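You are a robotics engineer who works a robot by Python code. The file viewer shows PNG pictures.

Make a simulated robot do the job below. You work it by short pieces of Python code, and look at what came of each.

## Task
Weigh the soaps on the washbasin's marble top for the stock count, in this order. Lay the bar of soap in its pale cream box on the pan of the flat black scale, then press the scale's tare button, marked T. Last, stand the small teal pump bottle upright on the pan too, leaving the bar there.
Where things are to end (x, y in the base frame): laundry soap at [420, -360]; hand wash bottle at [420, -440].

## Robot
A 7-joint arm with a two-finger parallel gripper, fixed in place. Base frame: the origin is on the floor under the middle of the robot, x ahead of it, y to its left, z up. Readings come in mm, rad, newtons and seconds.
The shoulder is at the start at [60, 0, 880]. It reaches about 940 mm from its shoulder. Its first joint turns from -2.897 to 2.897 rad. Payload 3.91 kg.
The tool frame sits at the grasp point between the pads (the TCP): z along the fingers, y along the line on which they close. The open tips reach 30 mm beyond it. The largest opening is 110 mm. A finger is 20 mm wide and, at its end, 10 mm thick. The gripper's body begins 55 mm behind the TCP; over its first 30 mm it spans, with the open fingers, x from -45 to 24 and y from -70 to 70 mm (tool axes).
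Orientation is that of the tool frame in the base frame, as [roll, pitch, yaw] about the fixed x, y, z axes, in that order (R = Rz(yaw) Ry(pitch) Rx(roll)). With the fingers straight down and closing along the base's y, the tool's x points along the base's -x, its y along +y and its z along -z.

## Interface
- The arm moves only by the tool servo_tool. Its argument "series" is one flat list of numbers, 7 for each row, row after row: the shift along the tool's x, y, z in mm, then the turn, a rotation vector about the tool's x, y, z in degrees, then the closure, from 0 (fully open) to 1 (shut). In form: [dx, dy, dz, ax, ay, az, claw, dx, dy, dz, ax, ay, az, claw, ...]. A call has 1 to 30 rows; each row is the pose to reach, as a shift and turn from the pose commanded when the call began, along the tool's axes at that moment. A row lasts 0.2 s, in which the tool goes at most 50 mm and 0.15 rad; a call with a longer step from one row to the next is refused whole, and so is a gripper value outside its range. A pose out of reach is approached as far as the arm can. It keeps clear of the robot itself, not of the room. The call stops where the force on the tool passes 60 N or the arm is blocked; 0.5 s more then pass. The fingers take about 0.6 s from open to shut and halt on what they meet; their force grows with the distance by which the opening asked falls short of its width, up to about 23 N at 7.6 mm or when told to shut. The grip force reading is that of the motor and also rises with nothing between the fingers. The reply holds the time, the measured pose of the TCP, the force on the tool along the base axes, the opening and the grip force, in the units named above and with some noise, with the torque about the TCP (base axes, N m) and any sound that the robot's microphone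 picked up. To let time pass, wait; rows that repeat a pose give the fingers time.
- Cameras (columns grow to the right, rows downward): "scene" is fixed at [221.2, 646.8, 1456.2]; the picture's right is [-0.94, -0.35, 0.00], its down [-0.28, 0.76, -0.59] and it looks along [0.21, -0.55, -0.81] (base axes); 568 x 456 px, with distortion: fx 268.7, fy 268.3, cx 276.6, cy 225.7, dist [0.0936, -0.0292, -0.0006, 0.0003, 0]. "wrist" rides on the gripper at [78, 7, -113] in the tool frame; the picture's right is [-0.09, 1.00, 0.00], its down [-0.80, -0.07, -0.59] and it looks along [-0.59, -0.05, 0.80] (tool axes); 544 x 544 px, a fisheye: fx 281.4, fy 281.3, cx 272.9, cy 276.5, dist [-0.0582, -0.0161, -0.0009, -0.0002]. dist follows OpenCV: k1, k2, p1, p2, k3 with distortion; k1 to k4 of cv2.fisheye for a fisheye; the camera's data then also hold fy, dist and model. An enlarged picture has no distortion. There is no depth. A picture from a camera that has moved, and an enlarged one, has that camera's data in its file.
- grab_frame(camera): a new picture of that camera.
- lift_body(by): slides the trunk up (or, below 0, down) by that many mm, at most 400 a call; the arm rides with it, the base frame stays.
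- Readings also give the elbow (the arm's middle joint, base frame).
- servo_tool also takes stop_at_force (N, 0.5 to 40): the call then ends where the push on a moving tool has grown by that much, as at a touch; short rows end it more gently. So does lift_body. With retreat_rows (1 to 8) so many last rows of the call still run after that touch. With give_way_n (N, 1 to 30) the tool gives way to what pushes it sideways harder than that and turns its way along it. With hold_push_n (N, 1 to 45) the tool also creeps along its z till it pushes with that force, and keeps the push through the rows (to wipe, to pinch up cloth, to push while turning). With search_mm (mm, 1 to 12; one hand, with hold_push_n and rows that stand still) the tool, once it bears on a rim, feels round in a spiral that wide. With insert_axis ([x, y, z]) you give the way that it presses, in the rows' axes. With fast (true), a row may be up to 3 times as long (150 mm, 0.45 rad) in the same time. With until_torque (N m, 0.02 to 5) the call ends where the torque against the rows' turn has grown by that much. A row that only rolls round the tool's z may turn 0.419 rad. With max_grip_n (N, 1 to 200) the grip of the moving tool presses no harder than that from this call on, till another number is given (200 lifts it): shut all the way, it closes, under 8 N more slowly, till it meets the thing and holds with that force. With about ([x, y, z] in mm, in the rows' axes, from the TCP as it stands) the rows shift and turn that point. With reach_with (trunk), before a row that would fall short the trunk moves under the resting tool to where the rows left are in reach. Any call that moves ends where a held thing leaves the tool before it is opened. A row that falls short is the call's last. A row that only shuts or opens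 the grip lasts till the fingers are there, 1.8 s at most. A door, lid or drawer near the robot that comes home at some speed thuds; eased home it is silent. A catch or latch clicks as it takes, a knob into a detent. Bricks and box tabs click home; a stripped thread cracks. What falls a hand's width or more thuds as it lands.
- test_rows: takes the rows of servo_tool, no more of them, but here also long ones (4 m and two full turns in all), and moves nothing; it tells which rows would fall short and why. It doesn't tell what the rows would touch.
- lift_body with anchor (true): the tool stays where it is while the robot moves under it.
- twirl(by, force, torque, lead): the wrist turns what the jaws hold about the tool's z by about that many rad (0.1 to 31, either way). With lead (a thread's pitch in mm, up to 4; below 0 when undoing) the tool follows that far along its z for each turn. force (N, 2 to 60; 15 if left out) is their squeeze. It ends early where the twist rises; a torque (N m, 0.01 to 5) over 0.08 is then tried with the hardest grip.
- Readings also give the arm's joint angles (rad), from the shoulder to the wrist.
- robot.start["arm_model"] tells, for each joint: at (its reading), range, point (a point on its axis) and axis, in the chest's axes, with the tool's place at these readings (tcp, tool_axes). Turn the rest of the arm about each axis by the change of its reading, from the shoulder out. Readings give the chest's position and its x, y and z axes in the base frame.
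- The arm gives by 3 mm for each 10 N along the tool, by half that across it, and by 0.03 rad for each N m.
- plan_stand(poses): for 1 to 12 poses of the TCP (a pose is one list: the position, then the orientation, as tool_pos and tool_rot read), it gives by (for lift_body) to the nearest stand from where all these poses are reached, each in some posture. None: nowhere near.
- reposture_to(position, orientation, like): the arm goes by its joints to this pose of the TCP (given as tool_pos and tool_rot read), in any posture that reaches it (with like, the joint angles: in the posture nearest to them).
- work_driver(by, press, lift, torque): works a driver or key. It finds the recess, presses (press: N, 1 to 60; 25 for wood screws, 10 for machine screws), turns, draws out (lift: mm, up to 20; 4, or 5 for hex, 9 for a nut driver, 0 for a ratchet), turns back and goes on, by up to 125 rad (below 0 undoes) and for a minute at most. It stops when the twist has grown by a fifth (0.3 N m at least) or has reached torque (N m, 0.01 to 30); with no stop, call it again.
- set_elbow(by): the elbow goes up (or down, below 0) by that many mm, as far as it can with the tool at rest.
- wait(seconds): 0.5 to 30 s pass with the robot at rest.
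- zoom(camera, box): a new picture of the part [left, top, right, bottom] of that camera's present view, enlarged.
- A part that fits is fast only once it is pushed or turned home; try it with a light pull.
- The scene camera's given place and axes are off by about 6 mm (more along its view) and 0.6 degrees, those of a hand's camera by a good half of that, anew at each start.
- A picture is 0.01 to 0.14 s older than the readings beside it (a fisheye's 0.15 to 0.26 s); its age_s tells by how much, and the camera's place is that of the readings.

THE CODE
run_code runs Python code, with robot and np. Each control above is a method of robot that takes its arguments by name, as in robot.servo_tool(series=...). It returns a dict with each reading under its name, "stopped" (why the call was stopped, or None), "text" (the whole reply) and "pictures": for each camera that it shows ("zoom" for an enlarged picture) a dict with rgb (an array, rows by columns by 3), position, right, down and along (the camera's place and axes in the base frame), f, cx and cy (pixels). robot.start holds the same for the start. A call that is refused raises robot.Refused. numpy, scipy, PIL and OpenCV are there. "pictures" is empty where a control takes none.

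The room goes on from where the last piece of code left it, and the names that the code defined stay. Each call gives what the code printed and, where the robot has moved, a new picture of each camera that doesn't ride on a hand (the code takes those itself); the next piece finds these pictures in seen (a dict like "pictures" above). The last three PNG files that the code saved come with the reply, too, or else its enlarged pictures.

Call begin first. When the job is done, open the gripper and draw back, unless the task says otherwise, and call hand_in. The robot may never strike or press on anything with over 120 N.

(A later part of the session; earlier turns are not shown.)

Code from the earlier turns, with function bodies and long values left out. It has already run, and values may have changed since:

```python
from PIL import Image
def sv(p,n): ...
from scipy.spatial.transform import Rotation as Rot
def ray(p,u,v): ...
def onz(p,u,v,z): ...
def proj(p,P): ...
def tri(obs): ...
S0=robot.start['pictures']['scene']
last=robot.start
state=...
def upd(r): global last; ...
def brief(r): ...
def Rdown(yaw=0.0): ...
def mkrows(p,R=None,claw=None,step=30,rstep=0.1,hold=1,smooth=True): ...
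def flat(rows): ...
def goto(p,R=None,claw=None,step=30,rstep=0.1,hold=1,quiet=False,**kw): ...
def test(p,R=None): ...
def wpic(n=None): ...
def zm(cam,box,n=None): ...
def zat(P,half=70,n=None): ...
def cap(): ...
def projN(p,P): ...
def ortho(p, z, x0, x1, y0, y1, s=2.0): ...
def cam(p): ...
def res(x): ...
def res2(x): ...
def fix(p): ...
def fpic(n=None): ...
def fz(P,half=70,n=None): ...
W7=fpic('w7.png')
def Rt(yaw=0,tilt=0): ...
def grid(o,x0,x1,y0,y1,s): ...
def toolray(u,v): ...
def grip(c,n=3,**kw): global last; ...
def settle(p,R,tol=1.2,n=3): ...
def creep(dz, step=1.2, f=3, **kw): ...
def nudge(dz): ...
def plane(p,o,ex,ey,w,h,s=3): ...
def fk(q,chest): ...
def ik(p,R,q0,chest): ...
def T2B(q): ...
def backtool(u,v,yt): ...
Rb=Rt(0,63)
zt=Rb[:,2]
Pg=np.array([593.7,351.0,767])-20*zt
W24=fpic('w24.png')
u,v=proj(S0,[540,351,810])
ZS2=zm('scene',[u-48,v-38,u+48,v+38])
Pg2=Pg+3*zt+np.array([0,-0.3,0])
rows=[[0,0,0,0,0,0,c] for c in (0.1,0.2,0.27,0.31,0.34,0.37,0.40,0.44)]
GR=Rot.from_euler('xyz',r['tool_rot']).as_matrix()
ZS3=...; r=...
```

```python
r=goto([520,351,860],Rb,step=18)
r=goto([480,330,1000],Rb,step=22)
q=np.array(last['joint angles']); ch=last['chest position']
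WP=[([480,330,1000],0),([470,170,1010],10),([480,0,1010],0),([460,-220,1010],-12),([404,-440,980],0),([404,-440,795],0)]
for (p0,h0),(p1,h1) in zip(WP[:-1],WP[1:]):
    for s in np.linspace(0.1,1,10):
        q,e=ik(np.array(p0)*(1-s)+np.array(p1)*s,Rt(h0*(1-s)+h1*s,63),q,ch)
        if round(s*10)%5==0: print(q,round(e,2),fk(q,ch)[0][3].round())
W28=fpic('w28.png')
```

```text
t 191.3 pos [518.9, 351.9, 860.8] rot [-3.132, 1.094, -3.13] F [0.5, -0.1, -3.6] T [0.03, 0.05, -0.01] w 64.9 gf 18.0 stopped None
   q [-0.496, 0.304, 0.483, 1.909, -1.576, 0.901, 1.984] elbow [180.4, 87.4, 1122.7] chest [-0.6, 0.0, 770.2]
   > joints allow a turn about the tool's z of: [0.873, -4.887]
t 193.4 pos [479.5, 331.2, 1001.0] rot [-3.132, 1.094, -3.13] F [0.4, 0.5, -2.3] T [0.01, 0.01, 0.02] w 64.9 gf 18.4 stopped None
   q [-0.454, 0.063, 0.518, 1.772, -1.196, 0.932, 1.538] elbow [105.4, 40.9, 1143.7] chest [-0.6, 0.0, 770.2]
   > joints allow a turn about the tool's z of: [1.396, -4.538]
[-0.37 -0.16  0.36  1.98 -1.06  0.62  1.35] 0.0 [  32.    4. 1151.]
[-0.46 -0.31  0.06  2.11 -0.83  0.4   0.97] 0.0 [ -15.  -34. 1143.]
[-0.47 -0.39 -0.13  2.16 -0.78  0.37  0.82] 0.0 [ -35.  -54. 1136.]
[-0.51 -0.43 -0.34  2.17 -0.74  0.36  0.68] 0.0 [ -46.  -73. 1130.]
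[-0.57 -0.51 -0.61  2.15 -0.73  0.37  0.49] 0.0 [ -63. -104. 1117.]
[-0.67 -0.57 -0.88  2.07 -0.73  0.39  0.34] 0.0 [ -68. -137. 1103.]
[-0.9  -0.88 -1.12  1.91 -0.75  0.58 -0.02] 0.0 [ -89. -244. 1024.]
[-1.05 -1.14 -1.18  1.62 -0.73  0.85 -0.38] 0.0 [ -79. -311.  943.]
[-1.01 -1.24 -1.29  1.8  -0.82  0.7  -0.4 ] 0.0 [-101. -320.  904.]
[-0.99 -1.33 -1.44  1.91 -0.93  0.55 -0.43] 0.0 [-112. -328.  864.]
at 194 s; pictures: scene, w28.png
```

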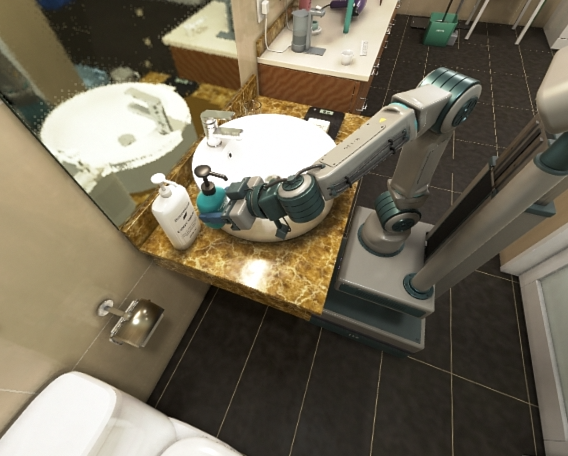

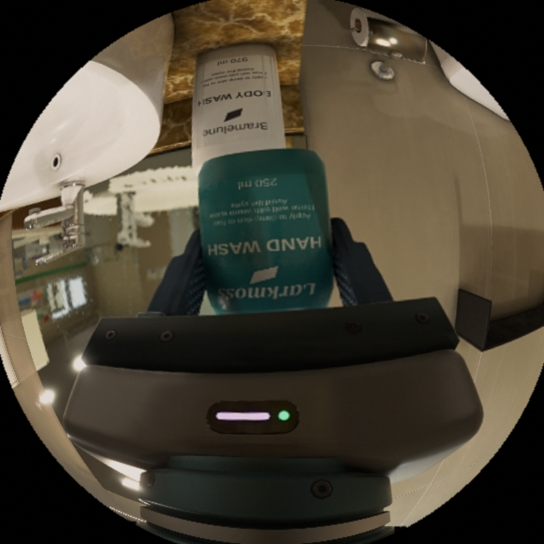

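```python
def sim(WP):
    q=np.array(last['joint angles']); ch=last['chest position']
    for (p0,h0),(p1,h1) in zip(WP[:-1],WP[1:]):
        for s in np.linspace(0.1,1,10):
            q,e=ik(np.array(p0)*(1-s)+np.array(p1)*s,Rt(h0*(1-s)+h1*s,63),q,ch)
        print(p1,h1,q,round(e,2),fk(q,ch)[0][3].round())
WP=[([480,330,1000],0),([500,290,1080],30),([540,150,1100],20),([550,0,1100],0),([540,-200,1100],-25),([470,-400,1060],-45),([410,-440,1000],-25),([404,-440,900],0),([404,-440,795],0)]
sim(WP)
print()
WP2=[([480,330,1000],0),([500,290,1080],30),([540,150,1100],25),([550,0,1100],15),([540,-200,1100],5),([470,-400,1060],0),([404,-440,900],0),([404,-440,795],0)]
sim(WP2)
print('faucet',tri([(S0,241,131),(W7,62,313)]),tri([(W7,36,300),(W28,25,210)]))
```

```text
[500, 290, 1080] 30 [-0.53 -0.12  0.07  1.73 -0.16  0.43  0.19] 0.0 [  53.   -1. 1152.]
[540, 150, 1100] 20 [-0.5  -0.18 -0.19  1.73  0.03  0.48 -0.07] 0.0 [  36.  -21. 1151.]
[550, 0, 1100] 0 [-0.27 -0.21 -0.21  1.76 -0.16  0.49  0.13] 0.0 [  19.  -20. 1149.]
[540, -200, 1100] -25 [-0.04 -0.14 -0.35  1.69 -0.28  0.5   0.26] 0.0 [  42.  -14. 1152.]
[470, -400, 1060] -45 [ 0.13  0.   -0.64  1.67 -0.04  0.37  0.05] 0.0 [  87.  -26. 1150.]
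[410, -440, 1000] -25 [ 0.36  0.08 -0.79  1.78  1.2   0.7  -1.42] 0.0 [ 103.  -45. 1147.]
[404, -440, 900] 0 [ 0.63  0.36 -0.74  1.78  1.45  1.27 -1.95] 0.0 [ 173. -114. 1117.]
[404, -440, 795] 0 [ 0.68  0.51 -0.68  1.91  1.61  1.28 -2.22] 0.0 [ 208. -151. 1088.]

[500, 290, 1080] 30 [-0.53 -0.12  0.07  1.73 -0.16  0.43  0.19] 0.0 [  53.   -1. 1152.]
[540, 150, 1100] 25 [-0.59 -0.18 -0.3   1.73  0.21  0.5  -0.3 ] 0.0 [  39.  -27. 1151.]
[550, 0, 1100] 15 [-0.55 -0.23 -0.56  1.74  0.33  0.55 -0.5 ] 0.0 [  24.  -45. 1148.]
[540, -200, 1100] 5 [-0.67 -0.15 -1.15  1.61  0.66  0.73 -0.92] 0.0 [  50.  -52. 1149.]
[470, -400, 1060] 0 [-1.17 -0.41 -1.85  1.44  0.51  0.83 -1.07] 0.0 [  31. -162. 1115.]
[404, -440, 900] 0 [-0.99 -0.64 -1.8   1.78  0.52  0.61 -1.43] 0.0 [ -40. -216. 1069.]
[404, -440, 795] 0 [-1.03 -0.84 -1.86  1.91  0.48  0.41 -1.59] 0.0 [ -58. -268. 1015.]
faucet (array([ 683.32, -124.44,  822.04]), [29.8, 29.8]) (array([601.2 , -37.66, 898.01]), [0.3, 0.3])
at 194 s; pictures: none, as the robot has not moved
```

```python
def ony(p,u,v,y):
    o,d=ray(p,u,v); return o+d*(y-o[1])/d[1]
tops=[ony(S0,*uv,0) for uv in [(204,113),(232,113),(240,130)]]; print(tops)
if max(t_[2] for t_ in tops)<1010:
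    for p,h in WP[1:6]:
        t=robot.test_rows(series=flat(mkrows(p,Rt(h,63),step=25,rstep=0.07)))
        if 'every row is in reach' not in t['text']: print(t['text']); break
        r=goto(p,Rt(h,63),step=25,rstep=0.07)
        if r['stopped'] or abs(r['grip_width']-65)>2: break
W29=fpic('w29.png')
```

```text
[array([702.24,   0.  , 975.26]), array([604.09,   0.  , 997.88]), array([584.87,   0.  , 946.54])]
t 196.1 pos [500.5, 291.9, 1080.9] rot [-3.136, 1.099, -2.608] F [-0.1, -0.7, -2.7] T [-0.05, 0.04, 0.06] w 64.9 gf 17.6 stopped None
   q [-0.485, -0.117, 0.115, 1.731, -0.141, 0.433, 0.171] elbow [51.9, 0.3, 1151.9] chest [-0.6, -0.1, 770.2]
   > joints allow a turn about the tool's z of: [3.491, -3.316]
t 198.3 pos [542.0, 150.4, 1101.6] rot [-3.138, 1.095, -2.792] F [-0.5, -0.2, -3.2] T [-0.02, 0.04, 0.02] w 64.9 gf 18.0 stopped None
   q [-0.435, -0.171, -0.129, 1.719, 0.054, 0.499, -0.087] elbow [38.7, -15.6, 1150.5] chest [-0.6, -0.1, 770.2]
   > joints allow a turn about the tool's z of: [3.84, -3.84]
t 200.5 pos [549.1, 1.0, 1101.3] rot [3.141, 1.097, -3.14] F [0.2, 0.5, -2.7] T [-0.01, 0.05, 0.02] w 64.9 gf 17.9 stopped None
   q [-0.209, -0.211, -0.166, 1.761, -0.112, 0.494, 0.086] elbow [15.7, -11.7, 1151.1] chest [-0.5, -0.2, 770.2]
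   > joints allow a turn about the tool's z of: [3.84, -3.84]
t 203.0 pos [540.7, -200.6, 1100.9] rot [-3.138, 1.098, 2.719] F [0.2, 0.4, -3.0] T [0.03, 0.04, 0.01] w 64.9 gf 18.0 stopped None
   q [0.04, -0.136, -0.29, 1.689, -0.227, 0.492, 0.211] elbow [45.3, -11.6, 1152.1] chest [-0.6, -0.3, 770.2]
   > joints allow a turn about the tool's z of: [2.967, -3.84]
t 205.7 pos [471.9, -399.3, 1060.8] rot [-3.132, 1.103, 2.37] F [-0.2, 0.1, -3.0] T [0.03, 0.0, 0.02] w 64.9 gf 17.6 stopped None
   q [0.218, 0.003, -0.55, 1.665, -0.035, 0.37, 0.037] elbow [88.8, -27.4, 1150.8] chest [-0.6, -0.3, 770.2]
   > joints allow a turn about the tool's z of: [2.967, -2.967]
at 206 s; pictures: scene, w29.png
```

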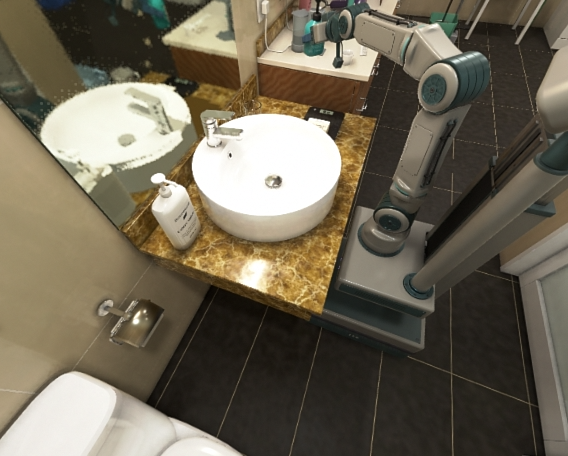

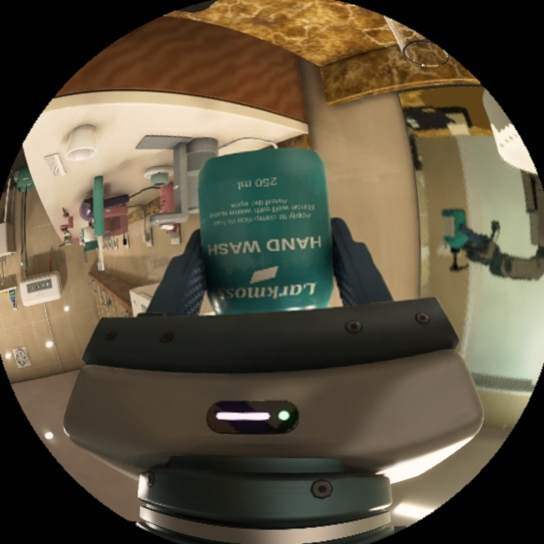

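```python
for p,h in [([410,-440,1000],-25),([404,-441,900],0),([404,-441,850],0)]:
    t=robot.test_rows(series=flat(mkrows(p,Rt(h,63),step=18,rstep=0.05)))
    if 'every row is in reach' not in t['text']: print(t['text']); break
    r=goto(p,Rt(h,63),step=18,rstep=0.05)
    if r['stopped'] or abs(r['grip_width']-65)>2: break
test([404,-441,790],Rb)
W30=fpic('w30.png')
u,v=proj(S0,[390,-420,810])
ZS4=zm('scene',[u-45,v-36,u+45,v+36]); Image.fromarray(ZS4['rgb']).resize((1136,906)).save('s.png')
```

```text
t 208.4 pos [412.1, -440.0, 1001.8] rot [-3.14, 1.101, 2.715] F [0.0, -0.5, -2.5] T [-0.01, 0.03, 0.03] w 64.9 gf 18.3 stopped None
   q [0.438, 0.077, -0.7, 1.768, 1.194, 0.702, -1.412] elbow [102.3, -46.1, 1144.8] chest [-0.6, -0.3, 770.2]
   > joints allow a turn about the tool's z of: [4.363, -1.571]
t 211.3 pos [404.7, -440.8, 899.2] rot [3.136, 1.099, 3.133] F [0.1, 0.6, -2.2] T [0.0, 0.04, 0.0] w 64.9 gf 18.2 stopped None
   q [0.682, 0.344, -0.665, 1.775, 1.429, 1.244, -1.937] elbow [164.2, -117.7, 1118.4] chest [-0.6, -0.4, 770.2]
   > joints allow a turn about the tool's z of: [4.887, -1.047]
t 212.8 pos [403.9, -441.7, 849.9] rot [3.137, 1.097, 3.133] F [0.0, -1.0, -2.2] T [-0.01, 0.04, -0.04] w 64.9 gf 18.2 stopped None
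   q [0.682, 0.414, -0.677, 1.85, 1.513, 1.251, -2.075] elbow [182.9, -135.7, 1107.6] chest [-0.6, -0.4, 770.3]
   > joints allow a turn about the tool's z of: [5.061, -0.873]
every row is in reach
at 213 s; pictures: scene, w30.png, s.png
```

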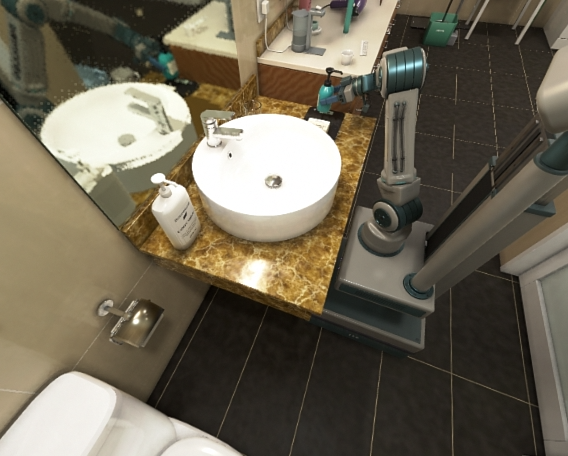

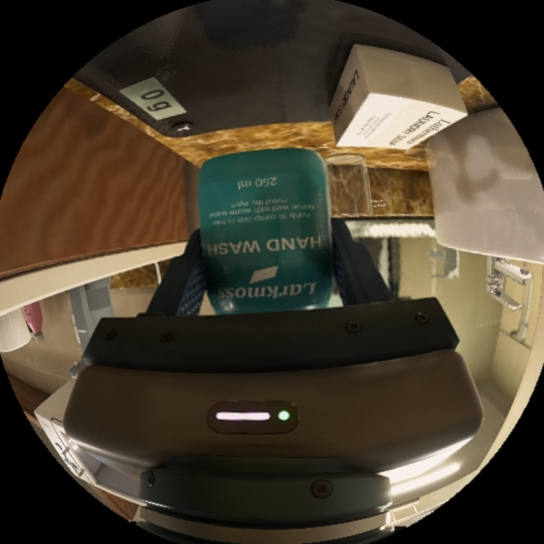

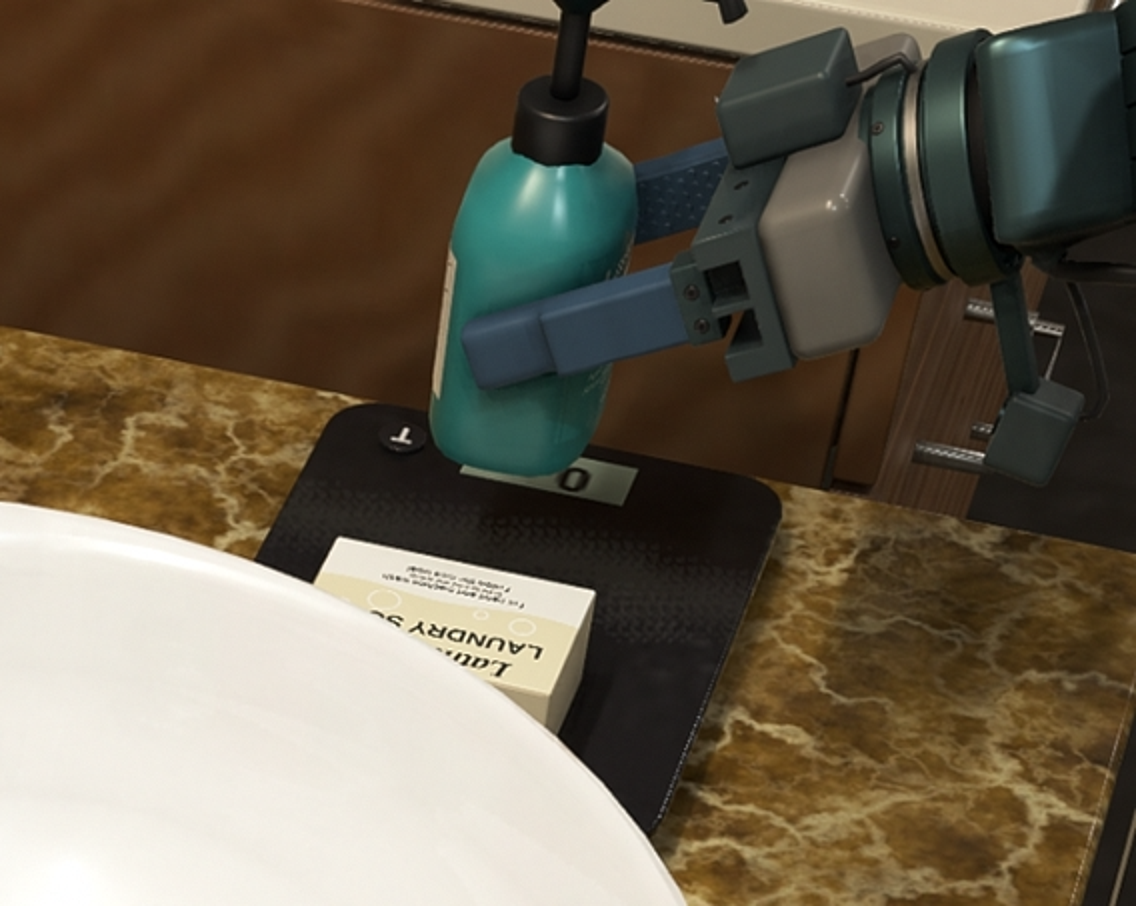

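```python
r=goto([404,-441,803],GR,step=10,stop_at_force=3)
if not r['stopped']:
    r=settle([404,-441,803],GR)
    r=creep(14,0.8,2.5)
    r=robot.wait(seconds=1); brief(r)
W31=fpic('w31.png')
ZS4=zm('scene',[u-45,v-36,u+45,v+36]); Image.fromarray(ZS4['rgb']).resize((1136,906)).save('s.png')
```

```text
t 215.8 pos [405.4, -442.7, 803.1] rot [-3.13, 1.099, -3.135] F [0.4, -0.9, -2.8] T [0.04, 0.07, 0.01] w 64.9 gf 18.3 stopped None
   q [0.709, 0.483, -0.644, 1.904, 1.592, 1.25, -2.206] elbow [199.8, -149.9, 1091.4] chest [-0.6, -0.4, 770.3]
   > joints allow a turn about the tool's z of: [5.061, -0.698]
t 217.3 pos [404.2, -440.6, 802.2] rot [-3.13, 1.097, -3.127] F [0.1, 0.7, -3.8] T [-0.02, 0.08, 0.01] w 64.9 gf 18.2 stopped None
   q [0.712, 0.483, -0.644, 1.904, 1.583, 1.257, -2.21] elbow [201.3, -151.8, 1090.8] chest [-0.6, -0.4, 770.3]
   > mean force: [-0.3, 0.3, -3.05]
t 220.6 pos [404.4, -441.2, 793.5] rot [-3.13, 1.097, -3.127] F [0.2, -0.8, -2.6] T [0.0, 0.03, 0.0] w 64.9 gf 18.3 stopped stopped in row 14: the force on the tool changed by as much as was asked; the commanded pose now lies on the row's line, as far along as the tool got
   q [0.716, 0.497, -0.637, 1.913, 1.595, 1.257, -2.231] elbow [200.1, -154.8, 1088.4] chest [-0.6, -0.4, 770.3]
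   > joints allow a turn about the tool's z of: [5.236, -0.698]
   > stopped in row 14: the force on the tool changed by as much as was asked; the commanded pose now lies on the row's line, as far along as the tool got
t 221.6 pos [404.5, -441.3, 793.7] rot [-3.13, 1.097, -3.127] F [-0.2, -0.1, -3.2] T [0.01, 0.05, -0.01] w 64.9 gf 17.3 stopped None
   q [0.716, 0.496, -0.639, 1.913, 1.595, 1.257, -2.231] elbow [200.1, -154.8, 1088.4] chest [-0.6, -0.4, 770.3]
   > mean force: [0.03, -0.17, -2.91]
at 222 s; pictures: scene, w31.png, s.png
```

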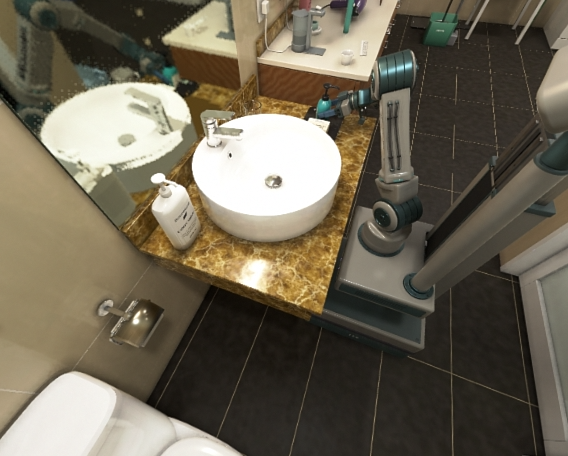

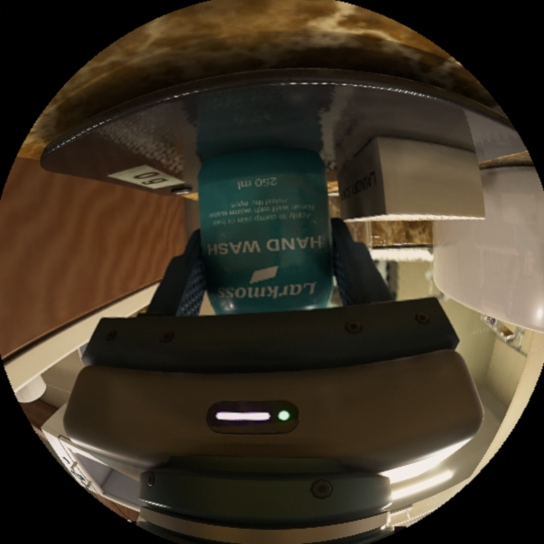

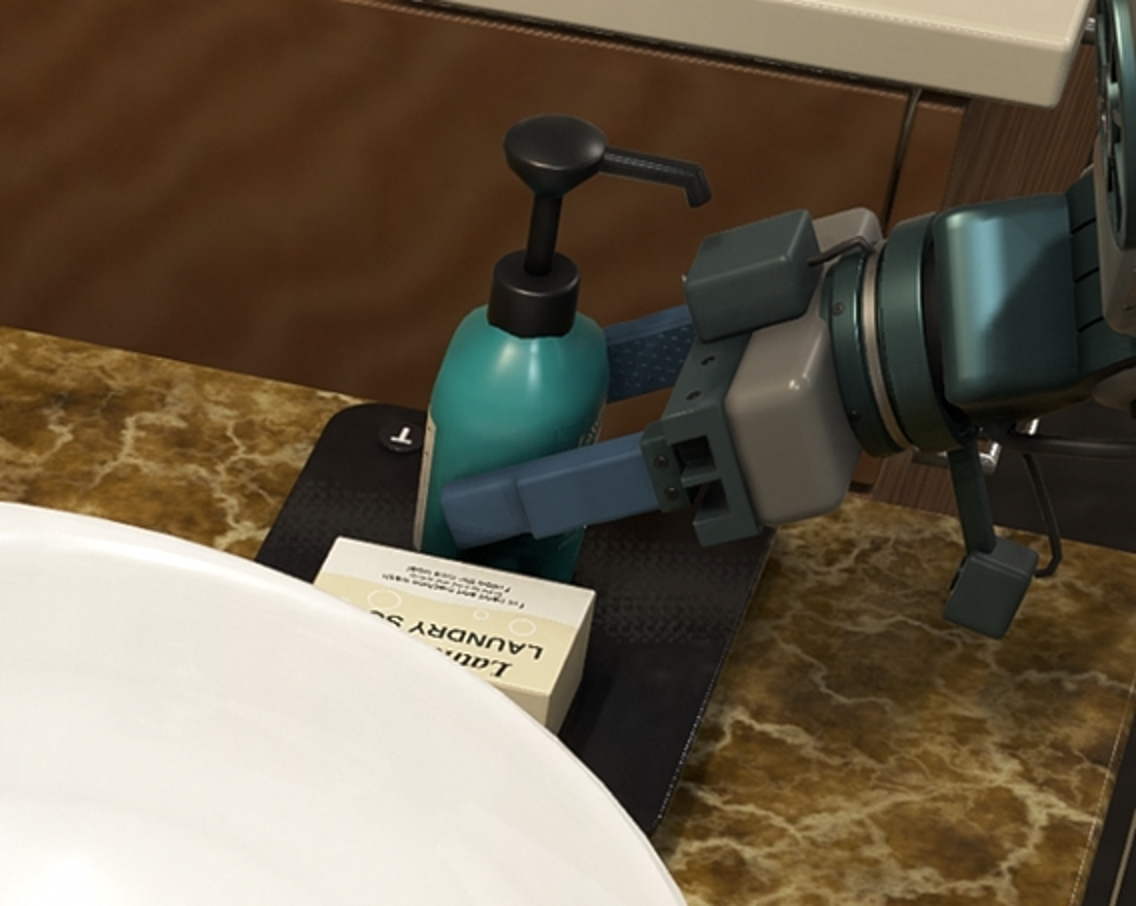

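```python
for i in range(8):
    f=nudge(0.6)
    if f[2]>-0.8: break
if f[2]>-0.8:
    rows=[[0,0,0,0,0,0,c] for c in (0.44,0.40,0.36,0.32,0.30,0.30)]
    r=robot.servo_tool(series=flat(rows)); state['claw']=0.30; upd(r); brief(r)
W32=fpic('w32.png')
ZS4=zm('scene',[u-45,v-36,u+45,v+36]); Image.fromarray(ZS4['rgb']).resize((1136,906)).save('s.png')
```

```text
[403.2, -441.1, 793.6] [ 0.56 -0.03 -0.28]
t 225.8 pos [402.9, -440.3, 792.6] rot [-3.13, 1.094, -3.128] F [0.0, -1.0, 0.0] T [0.0, -0.02, 0.02] w 76.9 gf 0.1 stopped None
   q [0.716, 0.497, -0.639, 1.915, 1.593, 1.255, -2.231] elbow [202.0, -154.3, 1090.3] chest [-0.7, -0.3, 770.3]
   > mean force: [-0.13, -0.18, 0.05]
   > joints allow a turn about the tool's z of: [5.236, -0.698]
at 226 s; pictures: scene, w32.png, s.png
```

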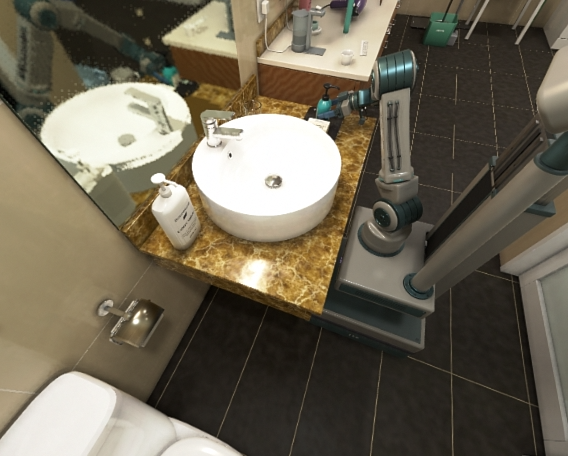

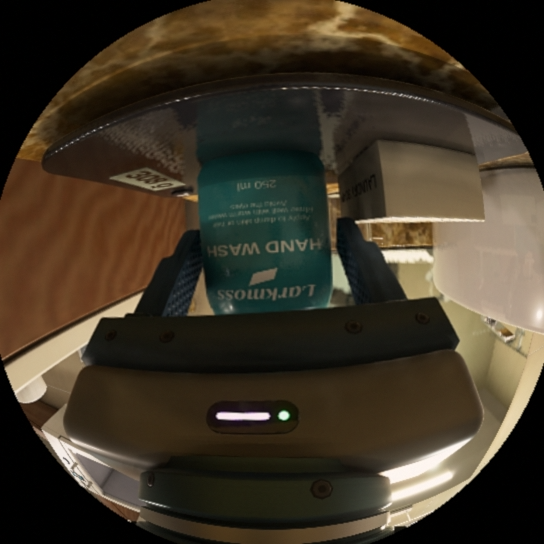

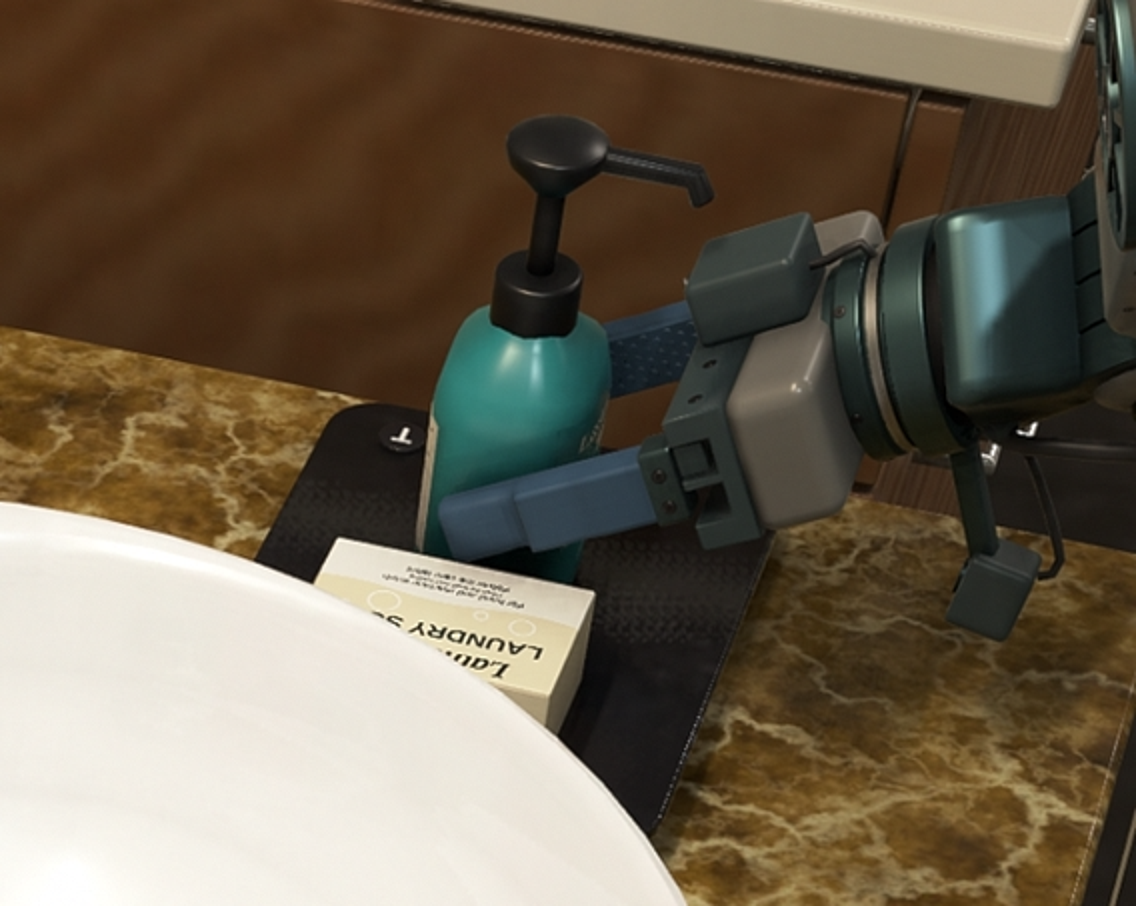

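```python
rows=[[0,0,-d,0,0,0,c] for d,c in [(3,.3),(7,.3),(12,.3),(18,.3),(25,.28),(33,.24),(42,.2),(52,.2),(64,.2),(77,.2),(90,.2),(100,.2),(100,.2)]]
print(robot.test_rows(series=flat(rows))['text'])
r=robot.servo_tool(series=flat(rows),stop_at_force=3); state['claw']=0.2; upd(r); brief(r)
W33=fpic('w33.png')
test([320,-440,980],Rt(0,30))
```

```text
every row is in reach
t 230.9 pos [314.2, -440.9, 839.4] rot [-3.13, 1.094, -3.128] F [-0.5, 0.4, -0.6] T [0.0, 0.01, 0.04] w 88.2 gf 0.1 stopped None
   q [0.817, 0.377, -0.717, 1.944, 1.426, 1.377, -2.201] elbow [155.6, -139.2, 1112.8] chest [-0.7, -0.3, 770.3]
   > joints allow a turn about the tool's z of: [5.061, -0.698]
every row is in reach
at 231 s; pictures: scene, w33.png
```

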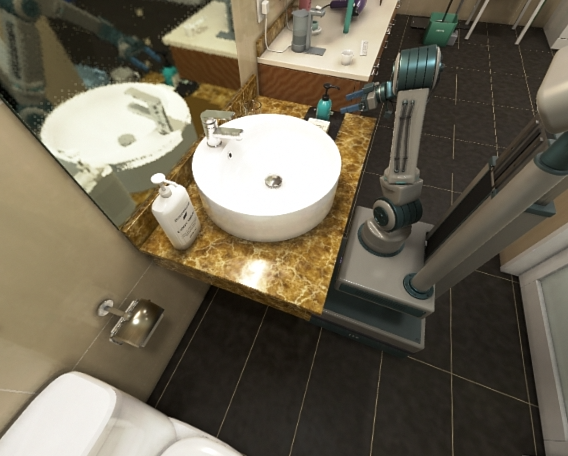

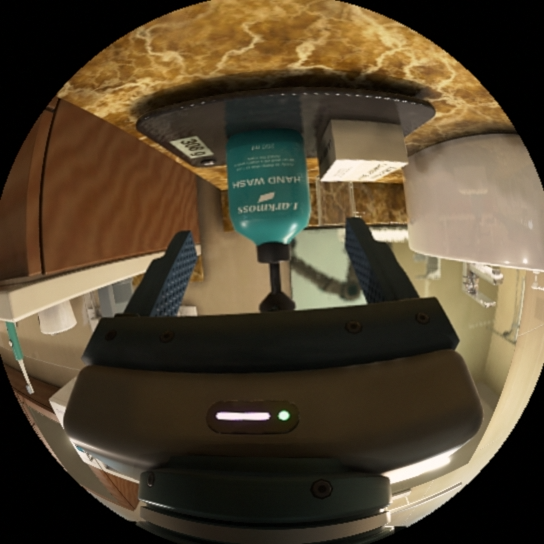

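```python
r=goto([308,-440,970],Rt(0,50),claw=0.0,step=20)
Z34=fz([420,-420,800],85,'z34.png')
r=goto([390,-430,1010],Rt(0,0),step=25,rstep=0.08)
Z35=fz([420,-420,780],85,'z35.png')
ZS5=zm('scene',[u-40,v-30,u+40,v+34],'s.png')
```

```text
t 233.9 pos [307.8, -438.1, 969.7] rot [3.138, 0.87, 3.141] F [-0.1, 1.0, 0.2] T [0.01, 0.01, 0.04] w 109.9 gf 0.1 stopped None
   q [0.709, 0.215, -0.782, 1.621, 1.04, 1.396, -1.688] elbow [126.7, -87.0, 1137.6] chest [-0.7, -0.3, 770.3]
   > joints allow a turn about the tool's z of: [4.712, -1.222]
t 237.4 pos [391.2, -428.6, 1009.7] rot [-3.14, 0.0, -3.137] F [-0.1, 0.0, -0.2] T [-0.01, -0.01, 0.0] w 109.9 gf 0.3 stopped None
   q [0.534, 0.578, -0.845, 0.822, 0.442, 1.878, -1.152] elbow [244.1, -141.9, 1074.7] chest [-0.7, -0.2, 770.4]
   > joints allow a turn about the tool's z of: [4.189, -1.92]
at 238 s; pictures: scene, z34.png, z35.png, s.png
```

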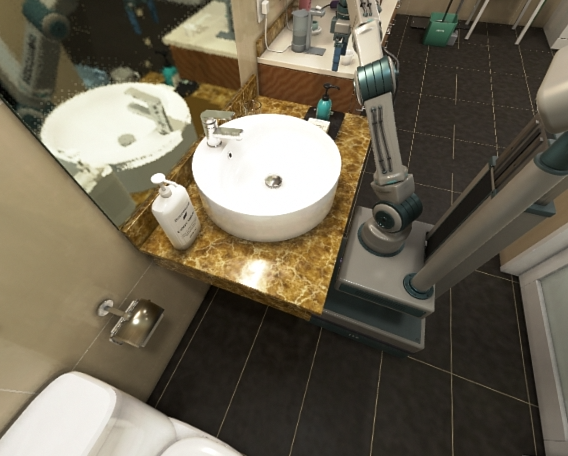

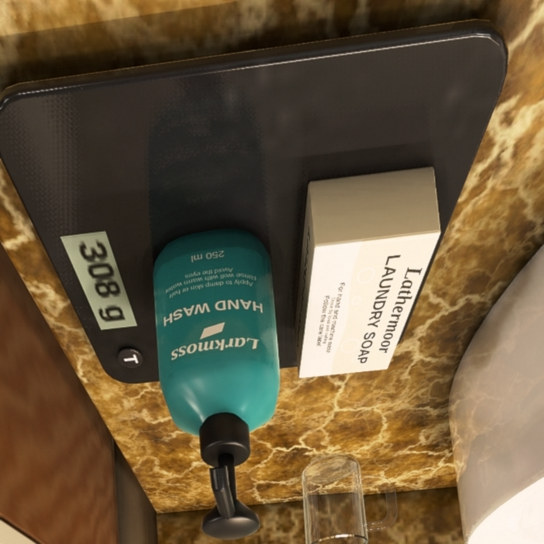

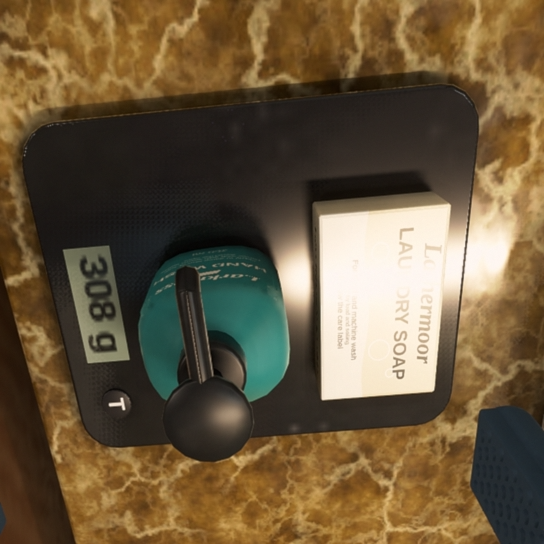

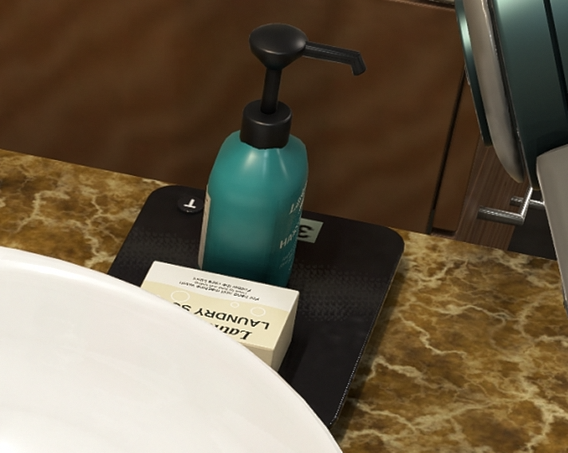

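```python
print('pump head',tri([(Z34,230,523),(Z35,209,419)]))
print('soap',np.mean([onz(Z35,*uv,772) for uv in [(318,215),(450,204),(435,391),(321,400)]],0))
print('T',onz(Z35,117,404,741))
r=goto([360,-330,1050],Rt(0,0),step=25)
r=robot.wait(seconds=2)
Z36=fz([420,-440,780],70,'z36.png')
```

```text
pump head (array([ 419.85, -440.65,  888.32]), [0.5, 0.5])
soap [ 421.89 -360.02  772.  ]
T [ 471.99 -505.81  741.  ]
t 239.8 pos [359.7, -329.8, 1051.2] rot [-3.14, 0.0, -3.137] F [-0.1, 0.6, -0.2] T [0.06, -0.01, 0.01] w 109.9 gf 0.0 stopped None
   q [0.183, 0.29, -0.929, 1.121, 0.239, 1.836, -1.031] elbow [185.6, -51.0, 1127.2] chest [-0.7, -0.3, 770.2]
   > joints allow a turn about the tool's z of: [4.363, -2.094]
at 242 s; pictures: scene, z36.png
```

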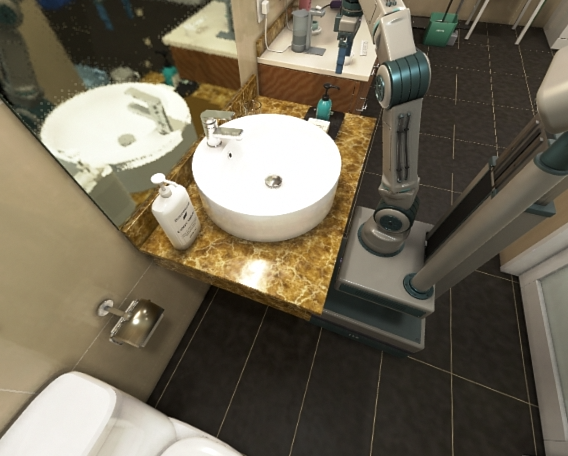

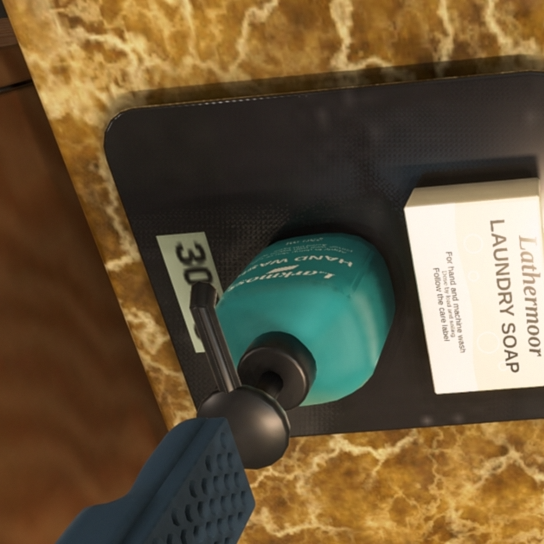

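Request:
hand_in()

```text
Handed in.
```

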